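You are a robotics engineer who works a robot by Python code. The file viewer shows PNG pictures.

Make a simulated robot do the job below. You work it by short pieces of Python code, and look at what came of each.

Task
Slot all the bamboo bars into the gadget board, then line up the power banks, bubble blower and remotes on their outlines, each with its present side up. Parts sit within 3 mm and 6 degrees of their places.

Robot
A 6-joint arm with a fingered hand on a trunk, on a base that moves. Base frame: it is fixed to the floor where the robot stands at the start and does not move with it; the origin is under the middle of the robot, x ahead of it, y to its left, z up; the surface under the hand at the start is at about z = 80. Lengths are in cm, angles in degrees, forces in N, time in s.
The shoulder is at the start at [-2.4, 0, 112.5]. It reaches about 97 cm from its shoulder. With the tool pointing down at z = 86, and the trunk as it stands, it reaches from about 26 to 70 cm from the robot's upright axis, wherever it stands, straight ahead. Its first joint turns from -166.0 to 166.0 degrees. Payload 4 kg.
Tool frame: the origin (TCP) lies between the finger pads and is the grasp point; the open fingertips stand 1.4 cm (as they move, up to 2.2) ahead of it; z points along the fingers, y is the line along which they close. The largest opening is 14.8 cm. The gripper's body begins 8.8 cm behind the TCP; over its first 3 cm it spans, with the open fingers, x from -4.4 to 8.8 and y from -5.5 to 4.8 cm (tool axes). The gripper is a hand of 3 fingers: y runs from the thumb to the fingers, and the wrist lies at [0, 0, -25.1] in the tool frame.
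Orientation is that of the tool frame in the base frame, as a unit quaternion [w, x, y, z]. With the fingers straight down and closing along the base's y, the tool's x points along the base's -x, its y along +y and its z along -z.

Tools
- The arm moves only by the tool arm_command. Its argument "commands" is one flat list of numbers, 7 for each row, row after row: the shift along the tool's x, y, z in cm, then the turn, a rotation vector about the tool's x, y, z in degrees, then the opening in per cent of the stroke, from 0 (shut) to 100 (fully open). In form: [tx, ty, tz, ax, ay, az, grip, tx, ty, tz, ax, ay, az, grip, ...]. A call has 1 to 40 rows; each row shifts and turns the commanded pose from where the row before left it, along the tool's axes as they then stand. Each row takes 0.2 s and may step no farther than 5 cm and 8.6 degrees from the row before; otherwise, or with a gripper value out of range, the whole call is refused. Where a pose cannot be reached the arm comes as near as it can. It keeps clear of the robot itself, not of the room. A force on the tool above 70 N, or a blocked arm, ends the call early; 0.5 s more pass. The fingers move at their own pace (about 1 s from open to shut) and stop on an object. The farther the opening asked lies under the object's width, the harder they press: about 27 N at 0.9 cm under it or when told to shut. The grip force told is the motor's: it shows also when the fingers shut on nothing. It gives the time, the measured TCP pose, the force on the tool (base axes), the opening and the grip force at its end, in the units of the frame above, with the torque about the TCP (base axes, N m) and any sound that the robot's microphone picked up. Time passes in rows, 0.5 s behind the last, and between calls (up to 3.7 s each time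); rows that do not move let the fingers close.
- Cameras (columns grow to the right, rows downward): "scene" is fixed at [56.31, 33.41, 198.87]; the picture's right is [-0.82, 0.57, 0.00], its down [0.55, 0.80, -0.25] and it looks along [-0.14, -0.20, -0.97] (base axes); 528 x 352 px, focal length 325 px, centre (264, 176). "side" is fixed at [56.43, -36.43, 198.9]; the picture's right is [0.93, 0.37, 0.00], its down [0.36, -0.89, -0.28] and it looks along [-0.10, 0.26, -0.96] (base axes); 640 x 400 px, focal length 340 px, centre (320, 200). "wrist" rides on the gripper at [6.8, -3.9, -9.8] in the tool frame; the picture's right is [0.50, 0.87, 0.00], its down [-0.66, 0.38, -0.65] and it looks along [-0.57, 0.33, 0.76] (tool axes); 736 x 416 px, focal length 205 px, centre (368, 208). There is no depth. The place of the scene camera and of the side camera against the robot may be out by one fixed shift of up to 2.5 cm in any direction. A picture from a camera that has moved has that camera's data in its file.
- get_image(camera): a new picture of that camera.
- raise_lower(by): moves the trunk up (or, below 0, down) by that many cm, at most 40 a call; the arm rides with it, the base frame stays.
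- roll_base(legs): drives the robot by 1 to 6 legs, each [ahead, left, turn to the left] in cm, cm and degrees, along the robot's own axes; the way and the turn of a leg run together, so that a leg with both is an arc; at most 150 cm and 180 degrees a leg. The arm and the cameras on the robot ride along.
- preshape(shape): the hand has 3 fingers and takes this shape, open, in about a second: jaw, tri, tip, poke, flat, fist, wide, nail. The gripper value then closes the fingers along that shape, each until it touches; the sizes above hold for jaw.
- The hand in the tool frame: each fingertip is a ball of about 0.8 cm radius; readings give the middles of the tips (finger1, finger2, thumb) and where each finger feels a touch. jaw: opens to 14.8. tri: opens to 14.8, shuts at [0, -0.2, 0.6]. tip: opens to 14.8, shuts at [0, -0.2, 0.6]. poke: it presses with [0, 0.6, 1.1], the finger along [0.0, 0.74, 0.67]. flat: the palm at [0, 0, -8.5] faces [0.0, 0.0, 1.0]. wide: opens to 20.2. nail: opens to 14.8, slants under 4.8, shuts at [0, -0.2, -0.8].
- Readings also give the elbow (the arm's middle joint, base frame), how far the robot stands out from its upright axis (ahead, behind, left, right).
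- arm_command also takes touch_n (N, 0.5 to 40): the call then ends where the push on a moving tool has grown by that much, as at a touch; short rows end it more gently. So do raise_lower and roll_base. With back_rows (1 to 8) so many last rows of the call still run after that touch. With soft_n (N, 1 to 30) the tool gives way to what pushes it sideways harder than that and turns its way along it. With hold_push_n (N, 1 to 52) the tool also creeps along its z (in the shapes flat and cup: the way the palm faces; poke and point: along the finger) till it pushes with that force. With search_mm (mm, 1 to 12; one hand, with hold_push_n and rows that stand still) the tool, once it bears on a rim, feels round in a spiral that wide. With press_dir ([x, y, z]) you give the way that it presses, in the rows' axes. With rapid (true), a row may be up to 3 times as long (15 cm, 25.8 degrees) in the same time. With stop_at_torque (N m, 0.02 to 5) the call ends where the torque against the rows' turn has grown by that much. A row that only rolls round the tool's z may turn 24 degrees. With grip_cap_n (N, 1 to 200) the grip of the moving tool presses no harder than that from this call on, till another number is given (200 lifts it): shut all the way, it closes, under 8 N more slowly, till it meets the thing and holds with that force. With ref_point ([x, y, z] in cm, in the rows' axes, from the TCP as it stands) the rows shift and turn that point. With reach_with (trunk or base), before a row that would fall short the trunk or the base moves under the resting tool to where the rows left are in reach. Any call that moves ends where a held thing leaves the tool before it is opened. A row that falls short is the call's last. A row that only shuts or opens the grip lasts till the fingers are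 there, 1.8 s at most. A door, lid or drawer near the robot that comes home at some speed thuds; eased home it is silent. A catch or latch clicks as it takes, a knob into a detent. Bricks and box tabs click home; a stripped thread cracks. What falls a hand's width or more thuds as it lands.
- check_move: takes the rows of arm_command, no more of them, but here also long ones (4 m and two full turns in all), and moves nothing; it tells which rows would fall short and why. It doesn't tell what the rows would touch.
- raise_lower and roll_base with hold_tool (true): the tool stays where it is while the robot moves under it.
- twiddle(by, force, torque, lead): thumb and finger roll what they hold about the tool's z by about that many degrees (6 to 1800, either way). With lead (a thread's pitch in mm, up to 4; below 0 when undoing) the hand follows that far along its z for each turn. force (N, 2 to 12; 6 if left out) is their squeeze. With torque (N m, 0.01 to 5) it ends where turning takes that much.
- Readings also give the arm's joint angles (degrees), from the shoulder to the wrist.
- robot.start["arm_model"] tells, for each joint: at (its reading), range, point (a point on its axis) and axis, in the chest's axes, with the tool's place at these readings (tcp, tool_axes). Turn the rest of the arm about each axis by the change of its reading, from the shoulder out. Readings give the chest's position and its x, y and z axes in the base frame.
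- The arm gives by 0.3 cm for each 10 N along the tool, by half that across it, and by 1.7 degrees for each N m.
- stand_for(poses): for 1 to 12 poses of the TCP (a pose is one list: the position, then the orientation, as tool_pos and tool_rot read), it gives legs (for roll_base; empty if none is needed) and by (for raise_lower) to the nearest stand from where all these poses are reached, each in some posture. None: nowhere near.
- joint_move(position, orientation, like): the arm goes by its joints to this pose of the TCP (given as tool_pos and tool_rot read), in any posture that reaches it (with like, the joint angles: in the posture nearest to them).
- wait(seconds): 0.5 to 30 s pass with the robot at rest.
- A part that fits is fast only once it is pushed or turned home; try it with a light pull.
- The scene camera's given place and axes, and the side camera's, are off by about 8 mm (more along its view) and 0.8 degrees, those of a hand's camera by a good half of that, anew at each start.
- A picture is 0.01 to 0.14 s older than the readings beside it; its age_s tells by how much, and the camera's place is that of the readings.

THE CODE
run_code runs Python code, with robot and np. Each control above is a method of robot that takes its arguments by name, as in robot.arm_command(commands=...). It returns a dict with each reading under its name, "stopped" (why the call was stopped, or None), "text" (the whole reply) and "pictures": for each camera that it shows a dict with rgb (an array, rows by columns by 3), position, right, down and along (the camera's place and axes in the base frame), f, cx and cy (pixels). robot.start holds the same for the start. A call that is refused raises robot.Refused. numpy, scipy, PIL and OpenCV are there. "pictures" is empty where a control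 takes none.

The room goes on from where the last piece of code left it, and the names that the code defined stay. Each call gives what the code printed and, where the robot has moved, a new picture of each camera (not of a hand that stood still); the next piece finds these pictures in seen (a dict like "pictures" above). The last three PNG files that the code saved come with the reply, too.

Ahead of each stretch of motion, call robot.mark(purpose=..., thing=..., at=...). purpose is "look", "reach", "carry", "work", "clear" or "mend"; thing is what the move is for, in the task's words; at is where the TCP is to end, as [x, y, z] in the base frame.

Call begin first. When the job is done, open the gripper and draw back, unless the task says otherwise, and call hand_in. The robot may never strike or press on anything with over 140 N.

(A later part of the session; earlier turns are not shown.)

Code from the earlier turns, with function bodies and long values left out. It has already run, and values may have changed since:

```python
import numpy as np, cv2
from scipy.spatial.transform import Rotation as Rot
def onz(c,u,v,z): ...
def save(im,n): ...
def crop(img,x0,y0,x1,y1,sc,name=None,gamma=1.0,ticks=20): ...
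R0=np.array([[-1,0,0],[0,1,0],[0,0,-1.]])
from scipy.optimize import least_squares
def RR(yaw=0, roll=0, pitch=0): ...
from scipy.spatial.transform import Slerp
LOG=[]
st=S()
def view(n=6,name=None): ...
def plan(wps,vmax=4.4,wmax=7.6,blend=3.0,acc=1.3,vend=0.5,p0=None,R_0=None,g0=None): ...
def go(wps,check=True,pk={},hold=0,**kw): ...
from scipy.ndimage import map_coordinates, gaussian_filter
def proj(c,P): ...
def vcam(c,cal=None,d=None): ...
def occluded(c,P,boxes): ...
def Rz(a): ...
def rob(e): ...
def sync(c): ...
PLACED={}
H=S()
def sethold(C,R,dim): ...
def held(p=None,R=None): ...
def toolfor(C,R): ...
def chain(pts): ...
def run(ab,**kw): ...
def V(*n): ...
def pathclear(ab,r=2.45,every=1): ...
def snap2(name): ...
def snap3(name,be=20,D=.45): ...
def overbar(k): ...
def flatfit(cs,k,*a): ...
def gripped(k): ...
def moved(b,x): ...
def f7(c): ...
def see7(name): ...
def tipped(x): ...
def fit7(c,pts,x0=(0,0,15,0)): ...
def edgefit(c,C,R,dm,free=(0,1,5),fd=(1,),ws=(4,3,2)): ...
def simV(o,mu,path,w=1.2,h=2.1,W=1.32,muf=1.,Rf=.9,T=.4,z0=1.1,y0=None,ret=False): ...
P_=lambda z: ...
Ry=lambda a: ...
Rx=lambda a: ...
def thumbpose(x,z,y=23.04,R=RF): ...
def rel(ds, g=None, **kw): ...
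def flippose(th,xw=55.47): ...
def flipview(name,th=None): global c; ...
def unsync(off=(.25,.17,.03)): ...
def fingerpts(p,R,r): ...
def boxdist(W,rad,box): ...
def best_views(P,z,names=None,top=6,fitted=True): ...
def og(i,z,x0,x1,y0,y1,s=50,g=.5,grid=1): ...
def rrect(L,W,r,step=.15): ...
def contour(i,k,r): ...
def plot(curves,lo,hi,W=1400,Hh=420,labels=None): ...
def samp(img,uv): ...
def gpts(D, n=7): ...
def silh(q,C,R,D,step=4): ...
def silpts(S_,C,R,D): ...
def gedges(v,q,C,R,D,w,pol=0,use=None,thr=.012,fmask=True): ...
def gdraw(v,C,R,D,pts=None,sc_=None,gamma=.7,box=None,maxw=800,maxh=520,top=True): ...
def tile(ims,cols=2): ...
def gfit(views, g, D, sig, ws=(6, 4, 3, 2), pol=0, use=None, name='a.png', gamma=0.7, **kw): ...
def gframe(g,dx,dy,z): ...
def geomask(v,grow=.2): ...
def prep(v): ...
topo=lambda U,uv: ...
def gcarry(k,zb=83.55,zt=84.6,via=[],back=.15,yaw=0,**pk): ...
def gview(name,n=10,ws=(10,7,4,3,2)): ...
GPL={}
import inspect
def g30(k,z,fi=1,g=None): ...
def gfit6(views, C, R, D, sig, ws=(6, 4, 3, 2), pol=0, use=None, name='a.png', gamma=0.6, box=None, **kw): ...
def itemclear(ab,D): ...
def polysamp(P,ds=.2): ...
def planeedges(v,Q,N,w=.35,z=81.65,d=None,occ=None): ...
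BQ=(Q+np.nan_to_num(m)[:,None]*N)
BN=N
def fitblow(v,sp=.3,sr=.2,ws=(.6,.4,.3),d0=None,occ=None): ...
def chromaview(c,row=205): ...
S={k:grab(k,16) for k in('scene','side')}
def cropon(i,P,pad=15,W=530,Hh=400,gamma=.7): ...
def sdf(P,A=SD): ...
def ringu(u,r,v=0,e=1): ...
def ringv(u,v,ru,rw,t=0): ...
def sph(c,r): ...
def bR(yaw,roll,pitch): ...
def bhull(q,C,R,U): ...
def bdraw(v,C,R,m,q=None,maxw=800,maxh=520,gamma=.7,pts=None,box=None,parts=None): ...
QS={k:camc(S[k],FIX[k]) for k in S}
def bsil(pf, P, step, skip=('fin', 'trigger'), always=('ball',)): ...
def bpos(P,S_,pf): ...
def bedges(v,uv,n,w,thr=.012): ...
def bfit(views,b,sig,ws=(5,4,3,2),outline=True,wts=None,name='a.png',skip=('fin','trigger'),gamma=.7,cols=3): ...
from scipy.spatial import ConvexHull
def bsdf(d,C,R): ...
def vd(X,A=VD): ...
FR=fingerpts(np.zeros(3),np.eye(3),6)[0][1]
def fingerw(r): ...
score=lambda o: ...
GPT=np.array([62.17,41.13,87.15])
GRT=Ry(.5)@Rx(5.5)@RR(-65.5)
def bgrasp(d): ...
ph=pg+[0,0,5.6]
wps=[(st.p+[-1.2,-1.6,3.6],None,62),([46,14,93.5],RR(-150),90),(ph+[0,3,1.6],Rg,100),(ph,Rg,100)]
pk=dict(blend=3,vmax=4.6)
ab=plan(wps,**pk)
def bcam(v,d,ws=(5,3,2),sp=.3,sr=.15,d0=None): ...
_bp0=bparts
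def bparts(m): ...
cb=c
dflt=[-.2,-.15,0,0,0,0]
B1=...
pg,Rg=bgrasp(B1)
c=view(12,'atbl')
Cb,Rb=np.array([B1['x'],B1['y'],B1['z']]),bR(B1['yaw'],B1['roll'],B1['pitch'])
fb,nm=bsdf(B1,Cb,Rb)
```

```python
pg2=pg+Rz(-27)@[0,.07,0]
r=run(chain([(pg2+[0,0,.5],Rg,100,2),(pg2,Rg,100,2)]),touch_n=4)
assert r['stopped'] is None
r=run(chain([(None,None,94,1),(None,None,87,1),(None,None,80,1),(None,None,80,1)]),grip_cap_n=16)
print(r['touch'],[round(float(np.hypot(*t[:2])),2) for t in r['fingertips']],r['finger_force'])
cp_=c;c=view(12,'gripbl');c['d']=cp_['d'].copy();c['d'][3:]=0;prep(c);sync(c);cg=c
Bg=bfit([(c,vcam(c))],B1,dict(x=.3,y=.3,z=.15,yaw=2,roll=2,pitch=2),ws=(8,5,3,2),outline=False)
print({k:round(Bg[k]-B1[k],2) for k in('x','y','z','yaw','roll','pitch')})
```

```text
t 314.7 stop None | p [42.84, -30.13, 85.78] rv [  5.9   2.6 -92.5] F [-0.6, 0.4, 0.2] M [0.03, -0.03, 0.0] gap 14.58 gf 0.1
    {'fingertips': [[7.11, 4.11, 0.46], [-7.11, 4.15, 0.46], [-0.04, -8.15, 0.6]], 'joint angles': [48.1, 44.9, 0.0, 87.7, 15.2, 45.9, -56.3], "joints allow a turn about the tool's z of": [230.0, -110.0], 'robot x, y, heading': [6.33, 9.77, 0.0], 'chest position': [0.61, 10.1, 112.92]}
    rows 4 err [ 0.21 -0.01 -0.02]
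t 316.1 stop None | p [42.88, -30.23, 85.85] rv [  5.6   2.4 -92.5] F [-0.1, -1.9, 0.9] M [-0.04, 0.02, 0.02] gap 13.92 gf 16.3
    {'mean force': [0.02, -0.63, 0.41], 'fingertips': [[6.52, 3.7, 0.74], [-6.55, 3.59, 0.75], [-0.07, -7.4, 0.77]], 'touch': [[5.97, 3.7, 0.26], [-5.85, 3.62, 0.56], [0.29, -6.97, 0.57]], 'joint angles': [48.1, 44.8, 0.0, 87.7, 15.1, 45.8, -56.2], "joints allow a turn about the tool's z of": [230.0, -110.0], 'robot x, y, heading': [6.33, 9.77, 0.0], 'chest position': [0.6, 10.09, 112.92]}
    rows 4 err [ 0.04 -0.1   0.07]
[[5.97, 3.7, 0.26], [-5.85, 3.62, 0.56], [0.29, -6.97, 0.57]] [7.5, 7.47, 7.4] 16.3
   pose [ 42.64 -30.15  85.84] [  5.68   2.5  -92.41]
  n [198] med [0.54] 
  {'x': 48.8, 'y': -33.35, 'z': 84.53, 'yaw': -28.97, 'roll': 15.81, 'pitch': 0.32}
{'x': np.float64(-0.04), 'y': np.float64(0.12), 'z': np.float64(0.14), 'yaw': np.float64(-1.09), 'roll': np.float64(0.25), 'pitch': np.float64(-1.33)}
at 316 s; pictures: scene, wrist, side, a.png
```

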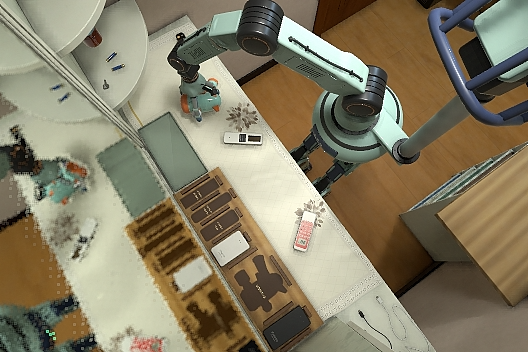

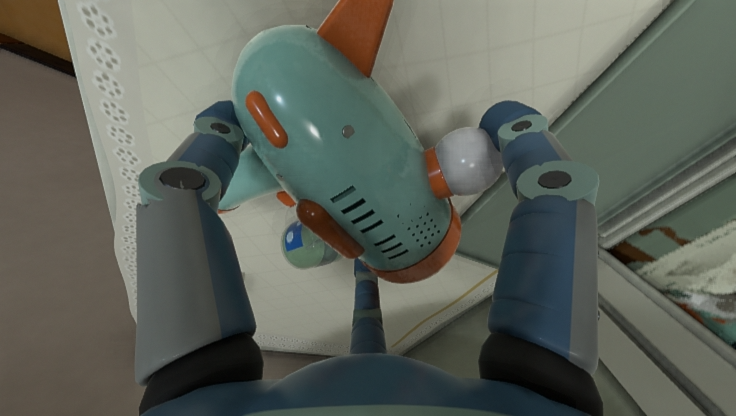

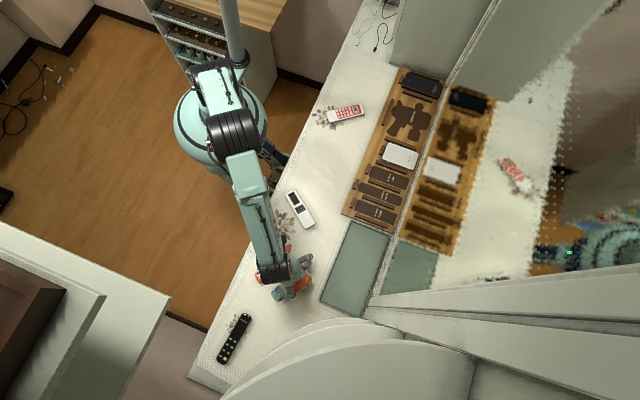

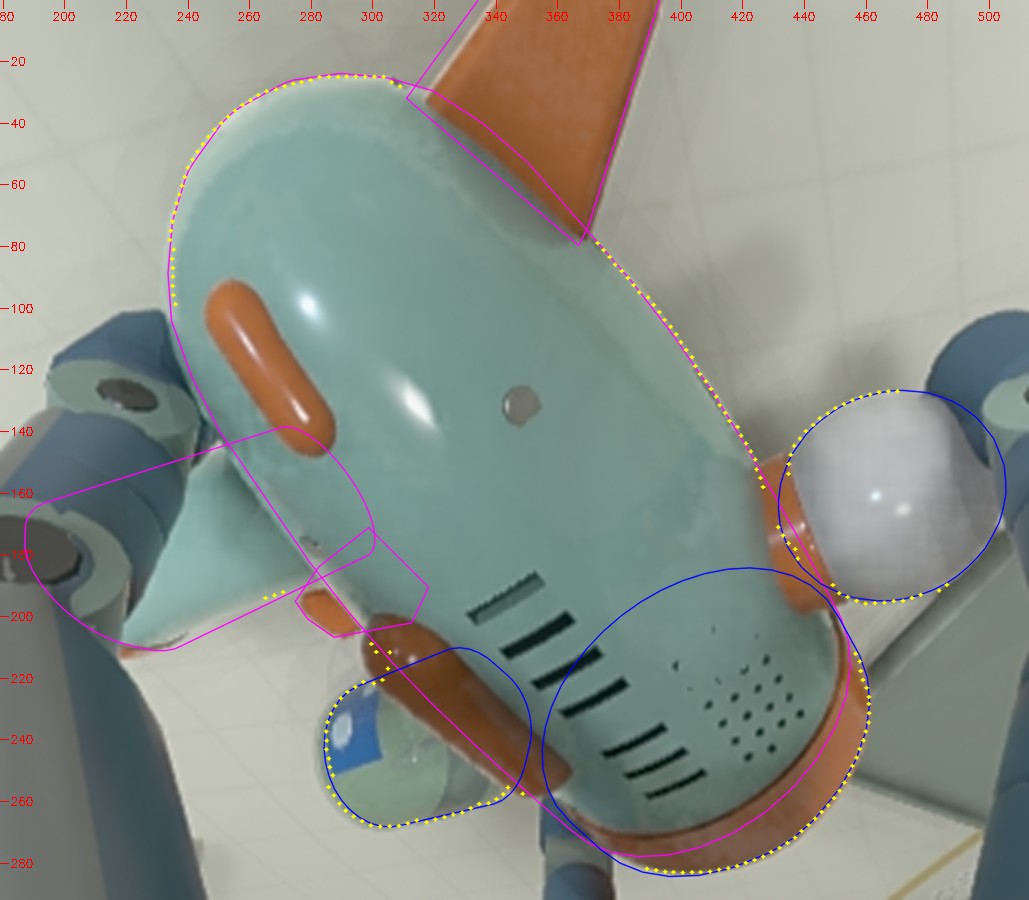

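```python
def bCR(d): return np.array([d['x'],d['y'],d['z']]),bR(d['yaw'],d['roll'],d['pitch'])
def bset(d,C,R):
    e=Rot.from_matrix(R).as_euler('ZYX',degrees=True);return dict(d,x=C[0],y=C[1],z=C[2],yaw=e[0],pitch=e[1],roll=e[2])
sethold(*bCR(Bg),[1,1,1]);H0=(H.t.copy(),H.R.copy())
robot.mark(purpose='carry',thing='bubble blower',at=GPT.round(1).tolist())
r=rel([[0,0,.25],[0,0,.8],[0,0,1.6],[0,0,2.4],[0,0,2.4],[0,0,2.4]])
print(r['touch'],[round(float(np.hypot(*t[:2])),2) for t in r['fingertips']],r['finger_force'])
c=view(12,'liftbl');c['d']=cg['d'].copy();prep(c);sync(c)
Bh=bset(B1,*held()[:2]);Bl=bfit([(c,vcam(c))],Bh,dict(x=.3,y=.3,z=.3,yaw=2,roll=2,pitch=2),ws=(8,5,3,2),outline=False)
print({k:round(float(Bl[k]-Bh[k]),2) for k in('x','y','z','yaw','roll','pitch')})
```

```text
t 317.4 stop None | p [42.87, -30.07, 88.25] rv [  6.    2.6 -92.5] F [-0.2, -0.1, -3.0] M [0.06, -0.01, 0.0] gap 13.93 gf 16.7
    {'mean force': [-0.13, 0.27, -2.23], 'fingertips': [[6.52, 3.7, 0.74], [-6.43, 3.62, 0.87], [-0.07, -7.4, 0.77]], 'touch': [[5.98, 3.64, 0.31], [-5.76, 3.64, 0.72], [0.35, -6.92, 0.69]], 'joint angles': [48.3, 42.4, 0.0, 87.7, 14.7, 48.3, -55.8], "joints allow a turn about the tool's z of": [220.0, -110.0], 'robot x, y, heading': [6.33, 9.77, 0.0], 'chest position': [0.62, 10.08, 112.92]}
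    rows 6 err [0.23 0.08 0.01]
[[5.98, 3.64, 0.31], [-5.76, 3.64, 0.72], [0.35, -6.92, 0.69]] [7.5, 7.38, 7.4] 16.7
   pose [ 42.75 -30.11  88.17] [  5.92   2.57 -92.44]
  n [201] med [0.43] 
  {'x': 48.91, 'y': -33.24, 'z': 86.91, 'yaw': -29.02, 'roll': 16.65, 'pitch': -0.45}
{'x': -0.0, 'y': 0.08, 'z': 0.05, 'yaw': -0.02, 'roll': 0.61, 'pitch': -0.77}
at 317 s; pictures: scene, wrist, side, a.png
```

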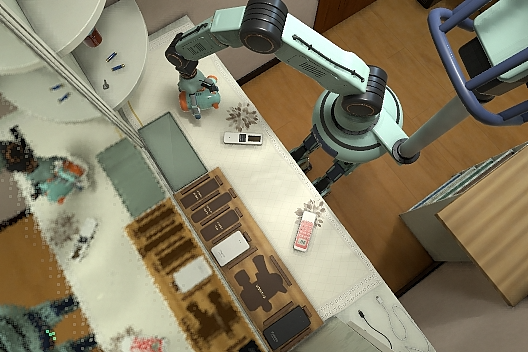

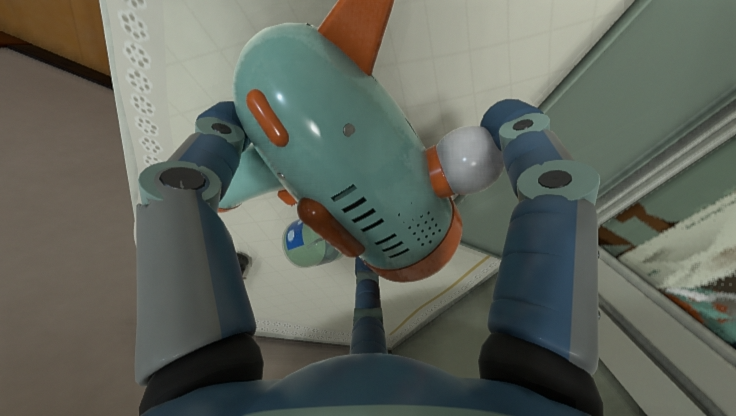

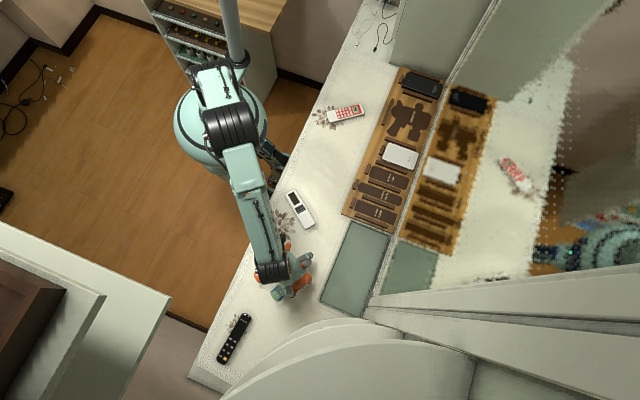

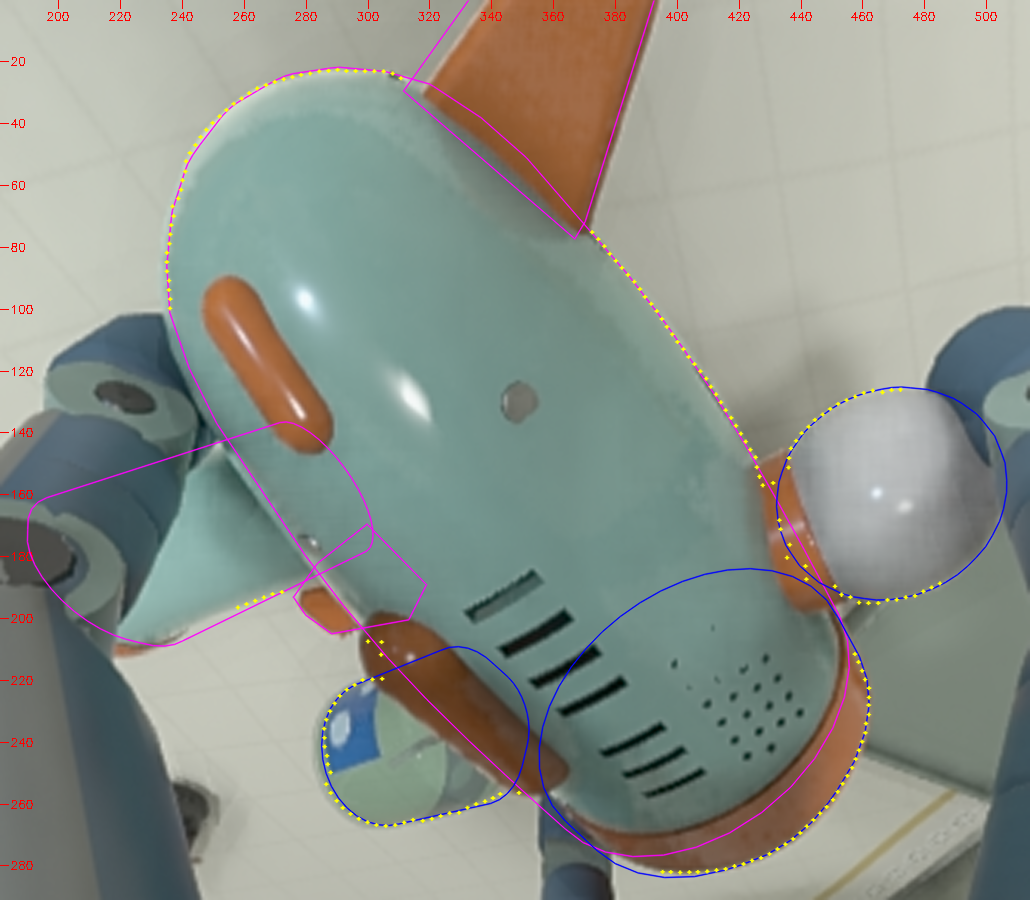

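```python
sethold(*bCR(Bl),[1,1,1])
CT=np.array([B1['tx'],B1['ty'],B1['z']+1.35]);RT=bR(B1['tyaw'],B1['roll'],B1['pitch']-.6)
pt,Rt=toolfor(CT+[-.35,0,1.6],RT);print(pt,Rot.from_matrix(Rt@R0.T).as_euler('ZYX',degrees=True))
Rm=Slerp([0,1],Rot.from_matrix(np.array([st.R,Rt])))(.55).as_matrix()
wps=[(st.p+[.3,2,2.4],None,None),([52,12,91.3],Rm,None),([pt[0]-1.6,pt[1]-2,91],Rt,None),(pt,Rt,None)]
pk=dict(blend=2.5,vmax=3.9,acc=.7)
ab=plan(wps,**pk);U=np.concatenate(list(bparts(B1).values()))[::5]
print(len(ab),pathclear(ab));print([round(float((held(p,R)[0]+U@held(p,R)[1].T)[:,2].min()),1) for p,R,g in ab])
go(wps,pk=pk,hold=1)
print(st.r['touch'])
c=view(12,'hovbl');prep(c);c['d']=np.array([-.22,-.18,0,0,0,0.])
save(crop(c['rgb'],0,0,736,416,2,gamma=.6),'b.png')
```

```text
[62.01185729 40.91536503 88.78085346] [-64.27729137   5.11461161   0.17178253]
25 {'mirror': (1.9, 'hand', 24)}
[82.8, 83.9, 84.6, 84.6, 84.7, 84.8, 84.8, 84.9, 85.0, 85.1, 85.1, 85.2, 85.3, 85.3, 85.3, 85.2, 85.2, 85.2, 85.1, 85.1, 85.1, 84.8, 84.1, 83.3, 82.8]
t 323.1 stop None | p [61.95, 41.04, 88.6] rv [  2.9   4.6 -64. ] F [-0.1, -0.5, -2.4] M [0.02, -0.03, -0.01] gap 14.04 gf 16.0
    {'fingertips': [[6.45, 3.79, 0.66], [-6.45, 3.7, 0.8], [-0.03, -7.28, 0.9]], 'touch': [[5.93, 3.69, 0.37], [-5.89, 3.71, 0.7], [0.25, -6.78, 0.79]], 'joint angles': [-26.3, 53.2, 0.0, 60.7, 2.1, 59.2, -0.9], "joints allow a turn about the tool's z of": [170.0, -170.0], 'robot x, y, heading': [6.33, 9.77, 0.0], 'chest position': [0.62, 10.11, 112.92]}
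    rows 26 err [-0.06  0.12 -0.18] [-0.03  0.15  0.22]
[[5.93, 3.69, 0.37], [-5.89, 3.71, 0.7], [0.25, -6.78, 0.79]]
at 323 s; pictures: scene, wrist, side, b.png
```

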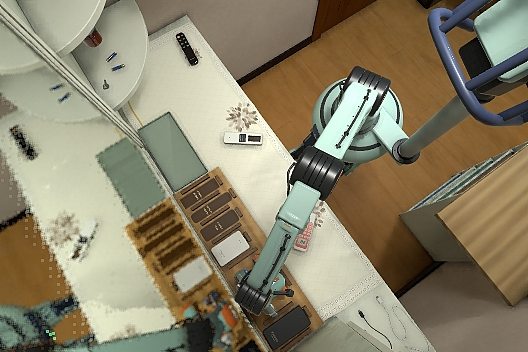

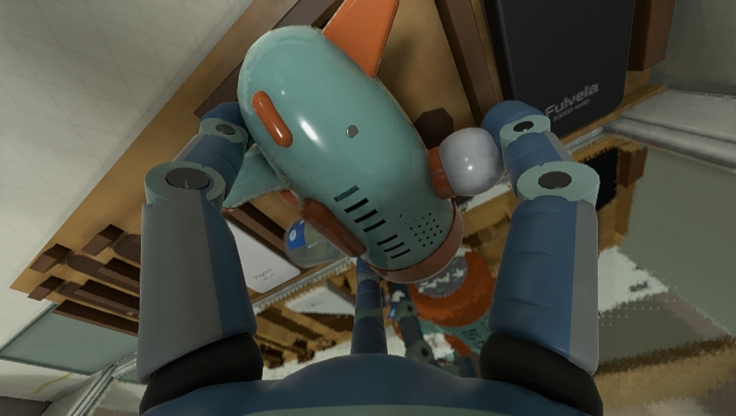

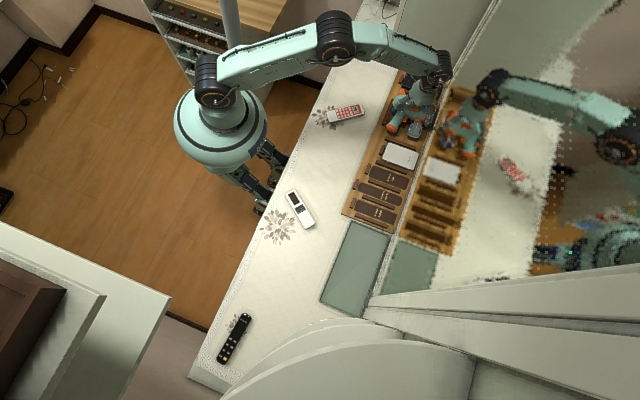

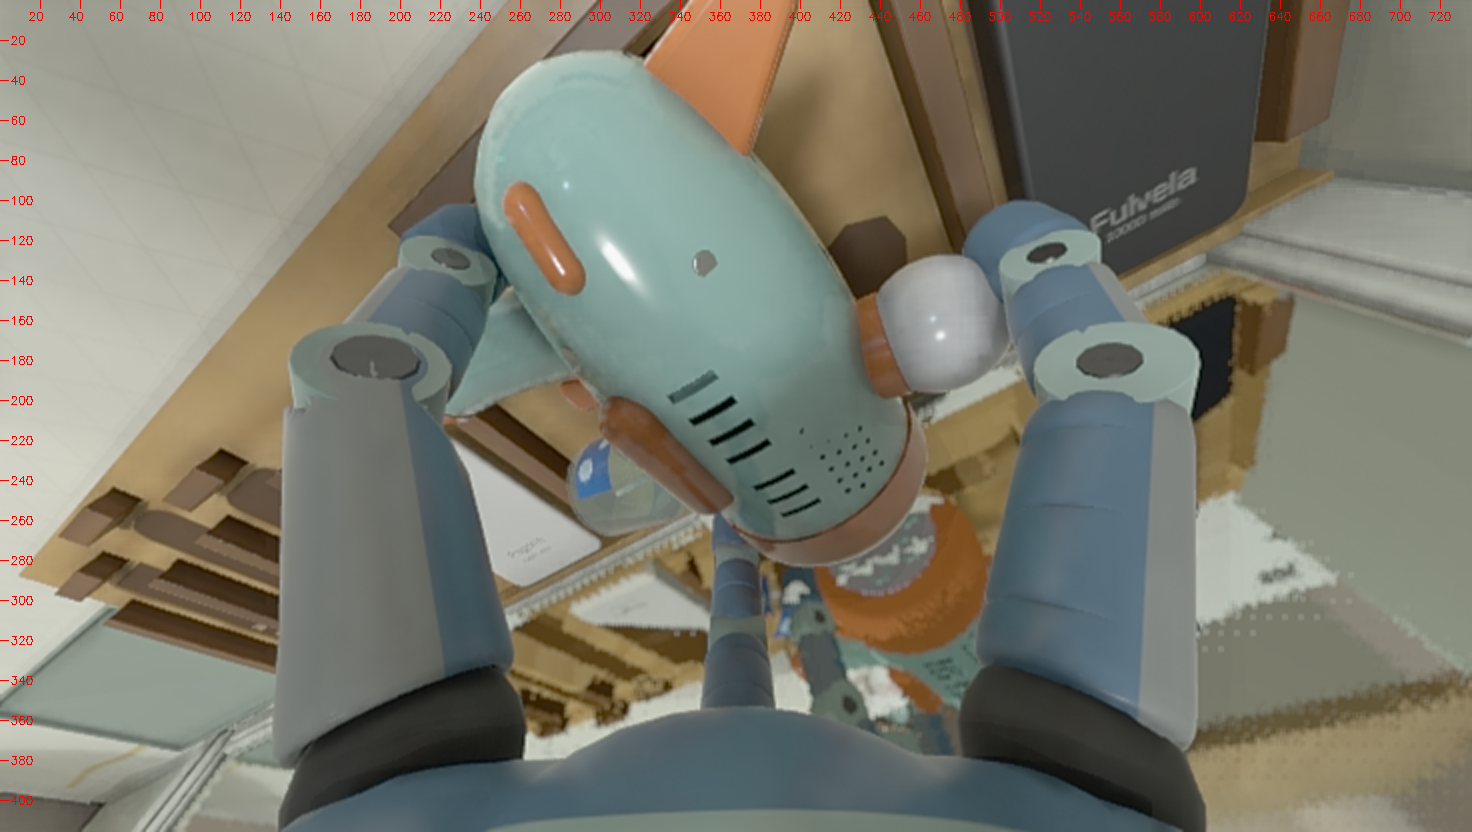

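```python
def baredges(ds=.25):
    P=[];T=[];N=[]
    for k,(C,R,dim) in PLACED.items():
        Q_,N_=polysamp(np.array([[1,1],[-1,1],[-1,-1],[1,-1]])*np.array(dim[:2])/2,ds)
        P.append(C+np.c_[Q_,np.full(len(Q_),dim[2]/2)]@R.T);N.append(np.c_[N_,np.zeros(len(N_))]@R.T)
    return np.concatenate(P),np.concatenate(N)
def lineobs(v,q,P,N,w,mask=None,thr=.03,silonly=True):
    T=np.cross([0,0,1.],N);uv=proj(q,P);t=proj(q,P+T*.05)-uv;t/=np.linalg.norm(t,axis=1)[:,None];n=np.c_[-t[:,1],t[:,0]];n*=np.sign(np.sum((proj(q,P+N*.05)-uv)*n,1))[:,None]
    ts=np.arange(-w,w+.01,.25);L=v.setdefault('lum',gaussian_filter(np.asarray(v['rgb'],float),(.6,.6,0)))
    G=sum(samp(L,uv[:,None]+(ts[None,:,None]+.5)*n[:,None]+o*t[:,None])-samp(L,uv[:,None]+(ts[None,:,None]-.5)*n[:,None]+o*t[:,None]) for o in(-1.5,0,1.5))/3
    M=np.linalg.norm(G,axis=2)/(samp(L,uv).mean(1)[:,None]+15);j=(M*np.exp(-.5*(ts/(w*1.2))**2)).argmax(1);i=np.arange(len(j))
    ok=(j>0)&(j<len(ts)-1)&(M[i,j]>thr)&((uv>w+2)&(uv<[734-w,414-w])).all(1)&((P-q['position'])@q['along']>2)
    if mask is not None:
        for o in(-w,0,w): p=np.clip(uv+o*n,0,[735,415]).astype(int);ok&=~mask[p[:,1],p[:,0]]
    return ok,uv+ts[j][:,None]*n,n
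# board's front edge from fitted views
ys=np.arange(-4,60,.25);FE=np.c_[np.full(len(ys),50.72),ys,np.full(len(ys),81.65)];FN=np.tile([-1.,0,0],(len(ys),1));pts=[]
for i,v in enumerate(LOG):
    if v.get('fitted') and v['name'] in('hovkb','relkb','lowkb','int4','overt4','overt3','int3','overs4','ins4','relwb'):
        q=vcam(v)
        if q['position'][0]<53: continue
        ok,m,n=lineobs(v,q,FE,FN,3,geomask(v));ok&=~occluded(q,FE+[0,0,.03],v.get('occ',[]))&(np.linalg.norm(FE-q['position'],axis=1)<30)
        if ok.sum()>10:
            X=np.array([onz(q,m_,81.65) for m_ in m[ok]]);print(i,v['name'],ok.sum(),np.median(X[:,0]).round(2),np.median(X[:,1]).round(1))
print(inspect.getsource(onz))
```

```text
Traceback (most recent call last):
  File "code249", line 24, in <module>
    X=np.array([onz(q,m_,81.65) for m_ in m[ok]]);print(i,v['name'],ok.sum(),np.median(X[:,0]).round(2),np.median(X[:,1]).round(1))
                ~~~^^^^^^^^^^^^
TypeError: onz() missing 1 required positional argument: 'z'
at 323 s; pictures: none, as the robot has not moved
```

```python
pts=[]
for i,v in enumerate(LOG):
    if v.get('fitted') and v['name'] in('hovkb','relkb','lowkb','int4','overt4','overt3','int3','overs4','ins4','relwb','hovwb2'):
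        q=vcam(v)
        if q['position'][0]<53: continue
        ok,m,n=lineobs(v,q,FE,FN,3,geomask(v));ok&=~occluded(q,FE+[0,0,.03],v.get('occ',[]))&(np.linalg.norm(FE-q['position'],axis=1)<30)
        if ok.sum()>10:
            X=np.array([onz(q,m_[0],m_[1],81.65) for m_ in m[ok]]);print(i,v['name'],ok.sum(),np.median(X[:,0]).round(2),np.median(X[:,1]).round(1))
def blowmask(v,C,R,grow=3):
    q=vcam(v);m=np.zeros((416,736),np.uint8)
    for k,U in bparts(B1).items():
        Pw=C+U@R.T;Pw=Pw[(Pw-q['position'])@q['along']>.5]
        if len(Pw)>3: cv2.fillPoly(m,[cv2.convexHull(np.clip(proj(q,Pw),-3000,3000).astype(np.int32))],1)
    return cv2.dilate(m,np.ones((2*grow+1,2*grow+1)))>0
def fitscene(v,mask=None,ws=(5,3,2),sp=.25,sr=.15,d0=(-.22,-.18,0,0,0,0),name=None,extra=[],maxd=32):
    d=np.array(d0,float);d0=d.copy();v['d']=d;Pb,Nb=baredges();m0=geomask(v)|(mask if mask is not None else False)
    Pf=np.r_[Pb,FE,np.c_[BQ,np.full(len(BQ),81.65)]];Nf=np.r_[Nb,FN,np.c_[BN,np.zeros(len(BN))]];kind=np.r_[np.zeros(len(Pb)),np.ones(len(FE)),np.full(len(BQ),2)]
    for w in ws:
        q=vcam(v,d=d);ok,m,n=lineobs(v,q,Pf,Nf,w,m0);dist=np.linalg.norm(Pf-q['position'],axis=1)
        occ=list(PLACED.values())+list(GPL.values())+extra;ok&=~occluded(q,Pf+Nf*.1+[0,0,.08],occ)&(dist<maxd)
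        ok&=(kind>0)|(np.sum((Pf-q['position'])*Nf,1)>0)   # far top edges of the bars are true silhouettes
        ok&=(kind!=1)|(q['position'][0]>51.5)
        P_,m,n=Pf[ok],m[ok],n[ok];r=lambda d:np.sum((proj(vcam(v,d=d),P_)-m)*n,1)
        d=least_squares(lambda d:np.r_[rob(r(d)/.7),(d-d0)/np.array([sp]*3+[sr]*3)],d,x_scale=.05).x
    v['d']=d;v['fitted']=True;v['occ']=occ;print('   scene n',[int((kind[ok]==k).sum()) for k in range(3)],'med',np.median(np.abs(r(d))).round(2),'d',d.round(2))
    if name:
        im=crop(v['rgb'],0,0,736,416,2,gamma=.55);q=vcam(v);vis=(Pf-q['position'])@q['along']>2
        for p in proj(q,Pf[vis]): cv2.circle(im,tuple((np.clip(p,-99,999)*32-8).astype(int).tolist()),12,(0,255,0),-1,cv2.LINE_AA,4)
        for p in m: cv2.circle(im,tuple((p*32-8).astype(int).tolist()),16,(255,0,0),-1,cv2.LINE_AA,4)
        save(im,name)
sync(c);fitscene(c,blowmask(c,*held()[:2],grow=5),name='b.png');sync(c)
Bh=bset(B1,*held()[:2]);Bl=bfit([(c,vcam(c))],Bh,dict(x=.3,y=.3,z=.3,yaw=2,roll=2,pitch=2),ws=(8,5,3,2),outline=False,skip=('fin','trigger','bottle'))
print({k:round(float(Bl[k]-Bh[k]),2) for k in('x','y','z','yaw','roll','pitch')})
def berr(d):
    C,R=bCR(d);Rt_=bR(B1['tyaw'],B1['roll'],B1['pitch'])
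    for nm_,u in(('front',[0,0,0]),('mid',[-7.6,-1.7,0]),('tail',[-15,0,0]),('ball',[-5.87,5.55,0]),('butt',[-12,-10.5,0])): print('   ',nm_,(C+R@u-CT-Rt_@u).round(2))
berr(Bl)
```

```text
30 overs4 57 50.62 44.5
122 hovwb2 30 50.64 22.8
124 relwb 24 50.64 23.8
129 hovkb 23 50.69 47.3
130 lowkb 52 50.72 50.4
131 relkb 57 50.72 52.0
   pose [61.73 40.85 88.61] [  2.87   4.61 -63.96]
   scene n [68, 83, 18] med 0.25 d [-0.25 -0.25 -0.1   0.04 -0.5   0.01]
   pose [61.7  40.78 88.51] [  3.19   4.18 -63.93]
  n [173] med [0.73] 
  {'x': 68.68, 'y': 41.18, 'z': 87.05, 'yaw': 0.4, 'roll': 18.52, 'pitch': 0.69}
{'x': 0.1, 'y': 0.22, 'z': -0.05, 'yaw': 0.81, 'roll': 2.96, 'pitch': -0.03}
    front [-0.55  0.12  1.32]
    mid [-0.52 -0.    1.11]
    tail [-0.56 -0.17  1.07]
    ball [-0.68 -0.08  1.49]
    butt [-0.32  0.05  0.6 ]
at 323 s; pictures: b.png, a.png
```

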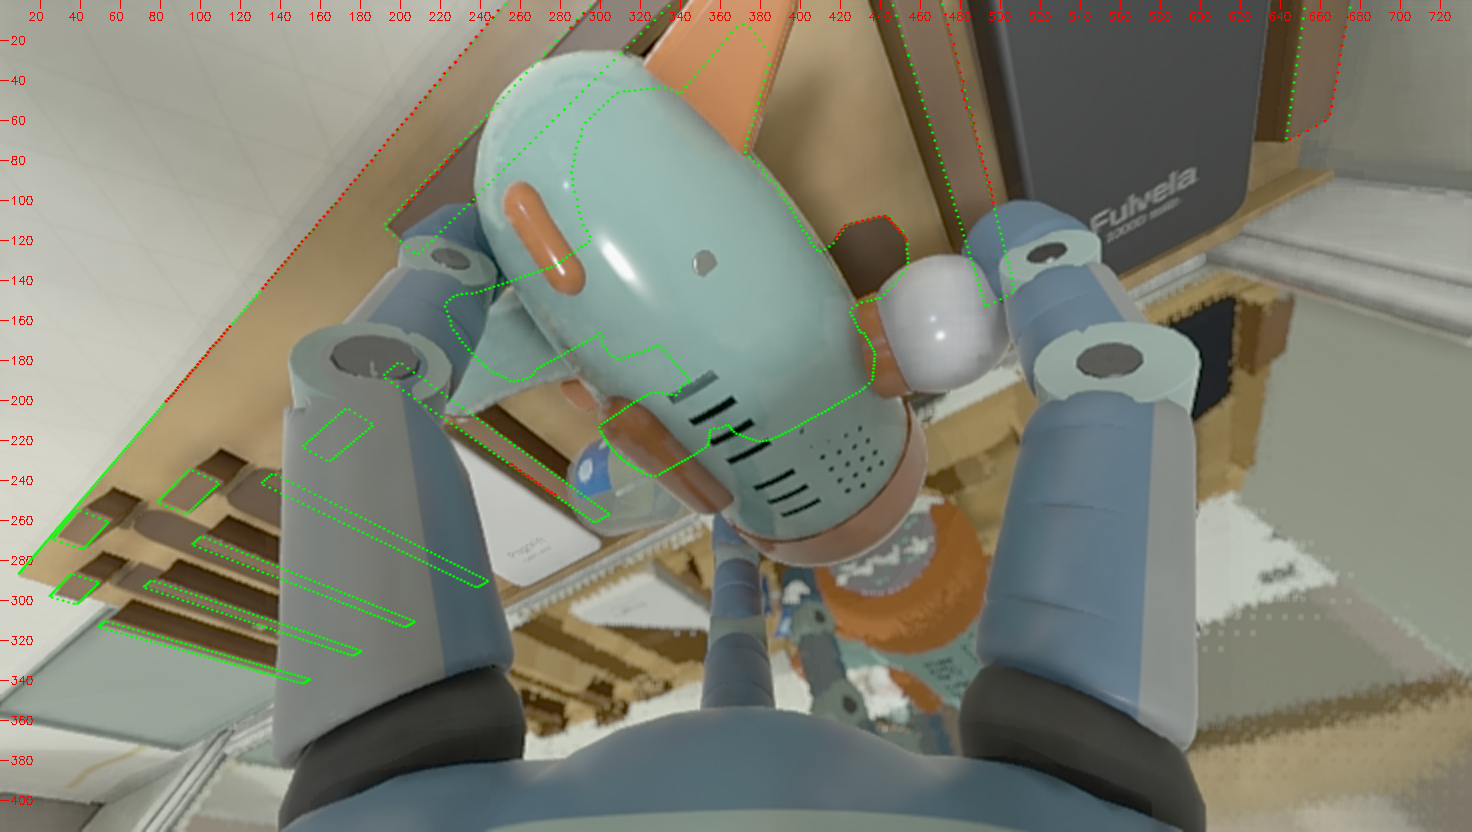

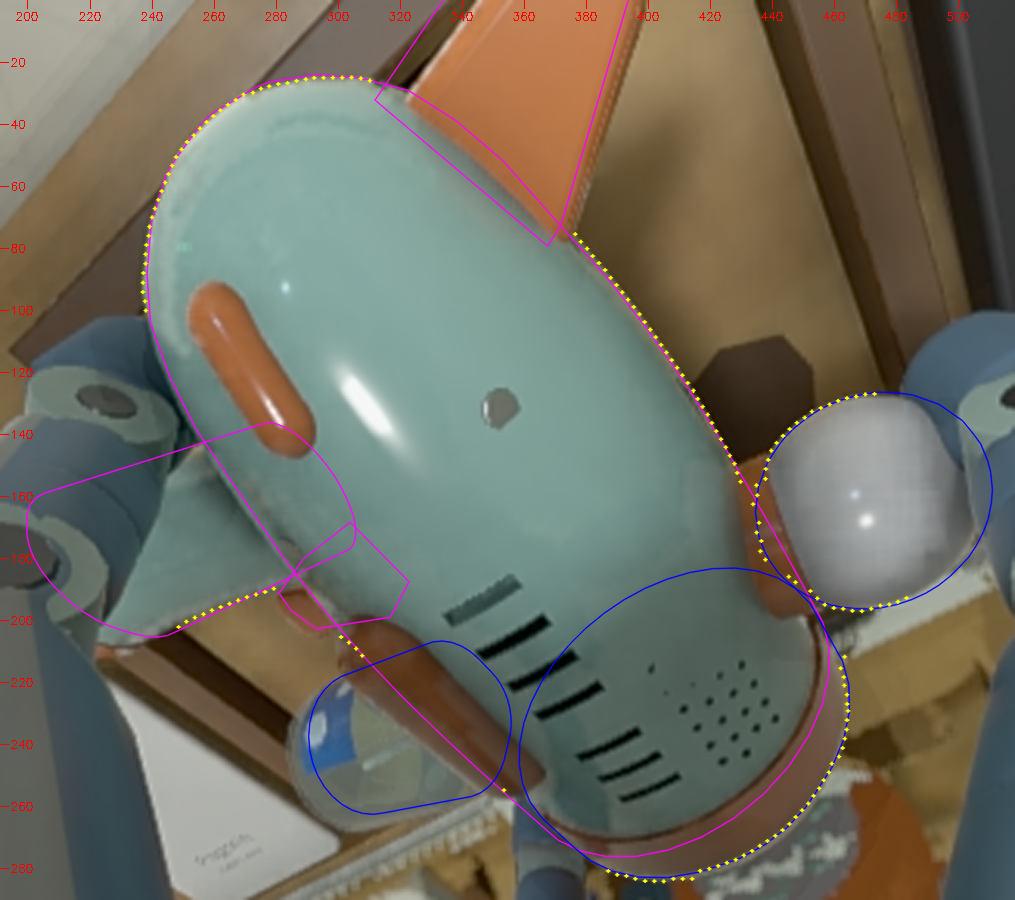

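```python
FE[:,0]=50.66
vref=[v for v in LOG if v['name']=='atbl'][-1];Cb,Rb=bCR(B1);EQm={k:ConvexHull(U).equations for k,U in bparts(B1).items()}
def backproj(q,uv,C,R,parts):
    o=R.T@(q['position']-C);D=np.array([onz(q,a,b,q['position'][2]-1)-q['position'] for a,b in uv])@R;best=np.full(len(D),np.inf)
    for k in parts:
        E=EQm[k];den=D@E[:,:3].T;num=-(E[:,:3]@o+E[:,3]);t=num/den;ti=np.where(den<0,t,-np.inf).max(1);to=np.where(den>0,t,np.inf).min(1);best=np.where(ti<to,np.minimum(best,ti),best)
    return o+D*best[:,None]
FEAT=[]
for (u,v_,hw,parts) in[(341,125,9,['body']),(339,179,11,['body']),(349,190,11,['body']),(357,199,11,['body']),(365,208,11,['body']),(378,220,10,['body']),(384,227,10,['body']),(391,234,10,['body']),(408,205,10,['body']),(415,217,10,['body']),(264,100,10,['body']),(285,132,10,['body']),(300,226,10,['bottle']),(386,251,8,['body']),(420,243,7,['body'])]:
    g_=np.array([(u+a,v_+b) for b in range(-hw,hw+1) for a in range(-hw,hw+1)],float);U=backproj(vcam(vref),g_,Cb,Rb,parts);k=np.isfinite(U).all(1)
    FEAT.append((U[k],g_[k]))
FEAT=FEAT[:13]
def hp(v):
    if 'hp' not in v: L=np.log(np.asarray(v['rgb'],float)+10);v['hp']=gaussian_filter(L,(.7,.7,0))-gaussian_filter(L,(3.5,3.5,0))
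    return v['hp']
def btrack(v,C,R,sp=.3,sr=2.5,ws=(10,3,1.5),useball=True,name=None):
    q=vcam(v);x=np.zeros(6);piv=np.array([-7.6,0,0.]);Cp=C+R@piv
    def un(x): R_=Rot.from_rotvec(x[3:],degrees=True).as_matrix()@R;return Cp+x[:3]-R_@piv,R_
    Pb={'ball':bparts(B1)['ball']}
    for w in ws:
        C_,R_=un(x);Us=[];ms=[];sc_=[];stp=1 if w>4 else w/6;sh=np.array([(a,b) for b in np.arange(-w,w+.01,stp) for a in np.arange(-w,w+.01,stp)])
        for U,g_ in FEAT:
            uv=proj(q,C_+U@R_.T);T=samp(hp(vref),g_);T=T-T.mean(0);I=samp(hp(v),uv[None]+sh[:,None]);I=I-I.mean(1,keepdims=True)
            n=(I*T).sum((1,2))/np.sqrt((I*I).sum((1,2))*(T*T).sum());j=n.argmax()
            if n[j]>.6 and np.abs(sh[j]).max()<w: Us.append(U[len(U)//2]);ms.append(uv[len(U)//2]+sh[j]);sc_.append(n[j])
        Us=np.array(Us);ms=np.array(ms);pf=lambda x:(lambda U:proj(q,un(x)[0]+U@un(x)[1].T))
        S_=bsil(pf(x),Pb,3);uv=bpos(Pb,S_,pf(x));n=np.array([s_[4] for s_ in S_]);ok,m=bedges(v,uv,n,min(w+1,5));ok&=(bpos(Pb,S_,lambda U:U[:,:2])[:,1]>B1['vb']-.7)&useball
        S_=[s_ for s_,o in zip(S_,ok) if o];m=m[ok];n=n[ok]
        r1=lambda x:(pf(x)(Us)-ms).ravel();r2=lambda x:np.sum((bpos(Pb,S_,pf(x))-m)*n,1) if len(m) else np.zeros(0)
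        x=least_squares(lambda x:np.r_[rob(r1(x)/.5),rob(r2(x)/.7)*.6,x/np.array([sp]*3+[sr]*3)],x,x_scale=.05).x
    print('   track n',len(Us),len(m),'med',np.median(np.abs(r1(x))).round(2),'max',np.abs(r1(x)).max().round(2),'x',x.round(2))
    d=bset(B1,*un(x))
    if name: save(bdraw(v,*un(x),B1,None,1300,850,pts=np.r_[ms,m]),name)
    return d
for nm_ in('overbl','atbl'):
    v=[v for v in LOG if v['name']==nm_][-1];d=btrack(v,Cb,Rb)
d=btrack(cg,Cb,Rb);print({k:round(float(d[k]),2) for k in('x','y','z','yaw','roll','pitch')})
fitscene(c,blowmask(c,*held()[:2],grow=6),name='b.png',maxd=60,sr=.1);sync(c)
Bl=btrack(c,*held()[:2],name='a.png');print({k:round(float(Bl[k]),2) for k in('x','y','z','yaw','roll','pitch')});berr(Bl)
```

```text
track n 13 34 med 0.16 max 0.7 x [-0.02  0.02  0.06  0.25  0.11 -0.07]
   track n 13 43 med 0.03 max 0.15 x [-0.   -0.   -0.01 -0.01  0.04  0.02]
   track n 13 21 med 0.15 max 0.46 x [ 0.06  0.23 -0.04 -0.62  0.3  -1.16]
{'x': 48.82, 'y': -33.38, 'z': 84.35, 'yaw': -29.06, 'roll': 14.87, 'pitch': 1.61}
   scene n [147, 168, 18] med 0.21 d [-0.22 -0.24 -0.05 -0.02 -0.17 -0.02]
   pose [61.73 40.79 88.55] [  2.94   4.44 -63.98]
   track n 13 18 med 0.24 max 0.77 x [ 0.18  0.08 -0.02 -0.71  1.92 -0.14]
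{'x': 68.77, 'y': 41.02, 'z': 86.83, 'yaw': -0.61, 'roll': 14.77, 'pitch': 2.97}
    front [-0.46 -0.04  1.1 ]
    mid [-0.46 -0.06  1.3 ]
    tail [-0.45 -0.07  1.44]
    ball [-0.43 -0.03  1.16]
    butt [-0.49 -0.1   1.52]
at 323 s; pictures: b.png, a.png
```

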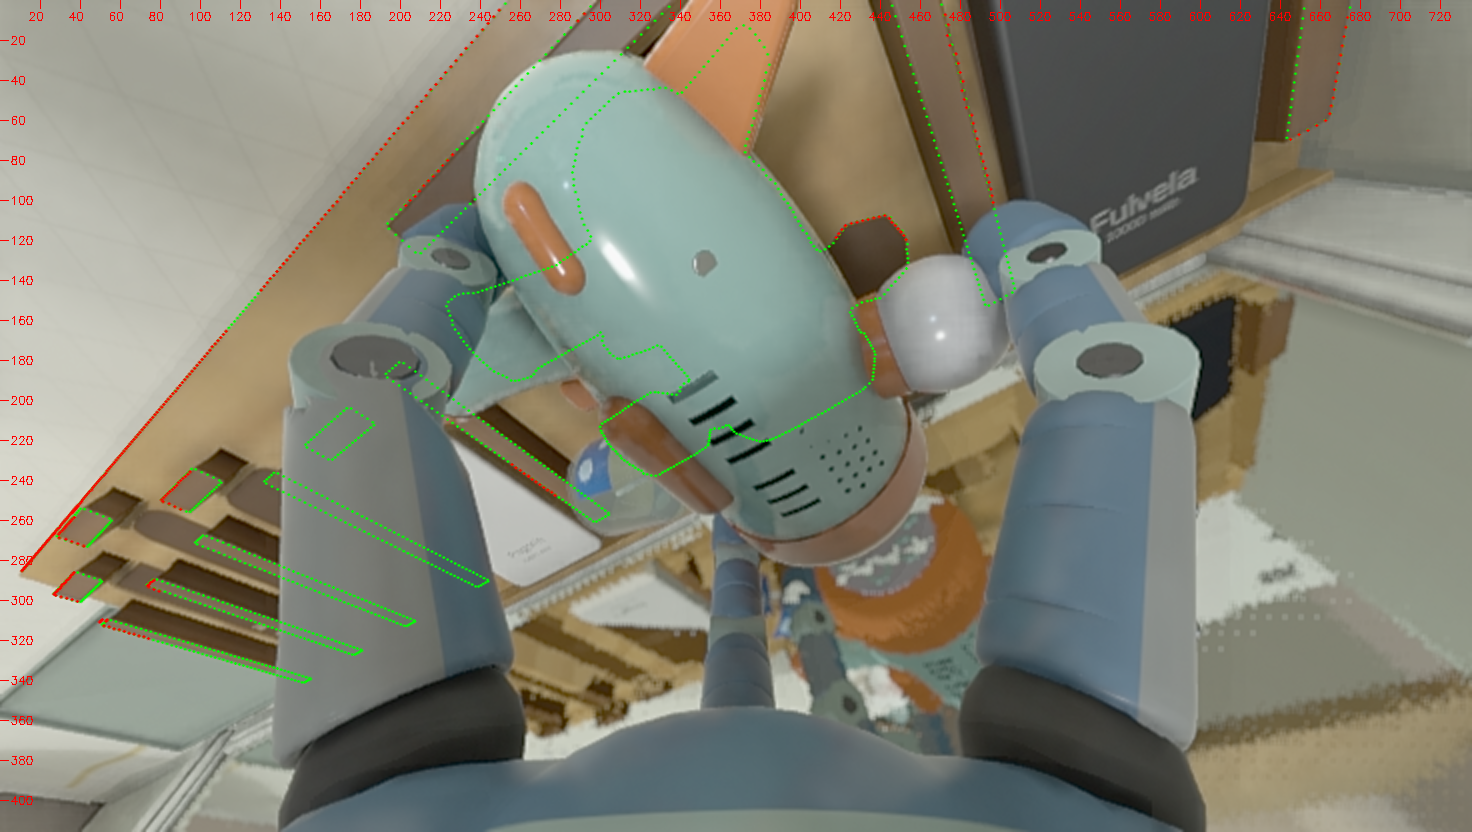

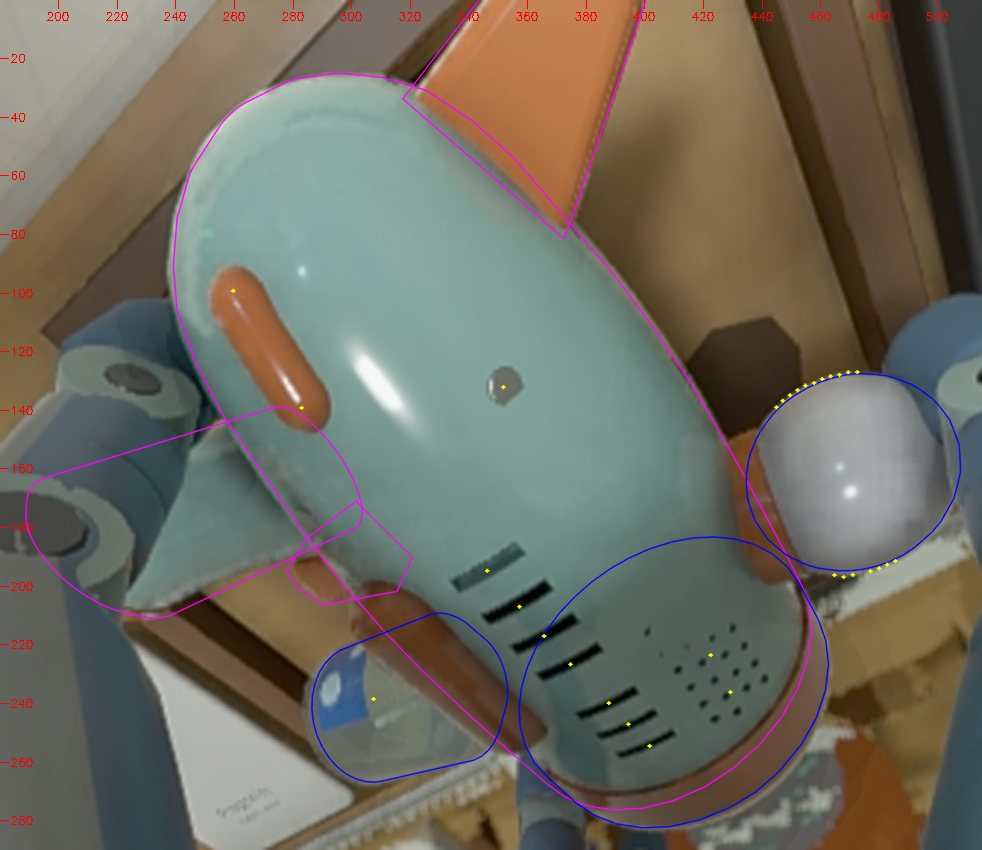

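```python
sethold(*bCR(Bl),[1,1,1]);RT=bR(B1['tyaw'],B1['roll'],B1['pitch'])
pt,Rt=toolfor(CT,RT);print(pt-st.p)
robot.mark(purpose='carry',thing='bubble blower',at=pt.round(1).tolist())
r=run(chain([(pt+[-.05,0,.55],Rt,None,2),(pt+[0,0,.2],Rt,None,2),(pt+[0,0,-.25],Rt,None,3)]),touch_n=2.5)
cp_=c;c=view(12,'lowbl');prep(c);c['d']=cp_['d'].copy();sync(c)
fitscene(c,blowmask(c,*held()[:2],grow=6),maxd=60,sr=.1);sync(c)
Bl=btrack(c,*held()[:2],name='a.png');print({k:round(float(Bl[k]),2) for k in('x','y','z','yaw','roll','pitch')});berr(Bl)
```

```text
[ 0.42304859  0.0345195  -1.26415873]
t 324.9 stop stopped in row 6: the force on the tool changed by as much as was asked; the commanded pose now lies on the row's line, as far along as the tool got | p [62.27, 41.12, 87.58] rv [  4.2   3.6 -64. ] F [-0.6, 0.5, -1.7] M [0.01, -0.06, -0.02] gap 13.88 gf 16.2
    {'fingertips': [[6.45, 3.79, 0.66], [-6.45, 3.7, 0.8], [0.03, -7.37, 0.77]], 'touch': [[5.94, 3.71, 0.43], [-5.92, 3.68, 0.73], [0.16, -6.82, 0.73]], 'joint angles': [-26.1, 53.5, 0.0, 62.0, 2.2, 56.2, -1.2], "joints allow a turn about the tool's z of": [170.0, -170.0], 'robot x, y, heading': [6.33, 9.77, 0.0], 'chest position': [0.62, 10.1, 112.92], 'stopped in row 6': "the force on the tool changed by as much as was asked; the commanded pose now lies on the row's line, as far along as the tool got"}
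    rows 7 err [0.12 0.3  0.54]
   pose [62.04 40.86 87.49] [  4.27   3.49 -63.95]
   scene n [177, 145, 18] med 0.19 d [-0.22 -0.27 -0.02 -0.   -0.17  0.03]
   pose [62.05 40.83 87.52] [  4.29   3.5  -63.9 ]
   track n 13 18 med 0.21 max 0.87 x [ 0.02 -0.01  0.01 -0.24  0.05  0.04]
{'x': 69.14, 'y': 41.08, 'z': 85.98, 'yaw': -0.55, 'roll': 15.16, 'pitch': 1.58}
    front [-0.08  0.02  0.25]
    mid [-0.08 -0.01  0.25]
    tail [-0.09 -0.02  0.23]
    ball [-0.1   0.01  0.2 ]
    butt [-0.05 -0.03  0.31]
at 325 s; pictures: scene, wrist, side, a.png
```

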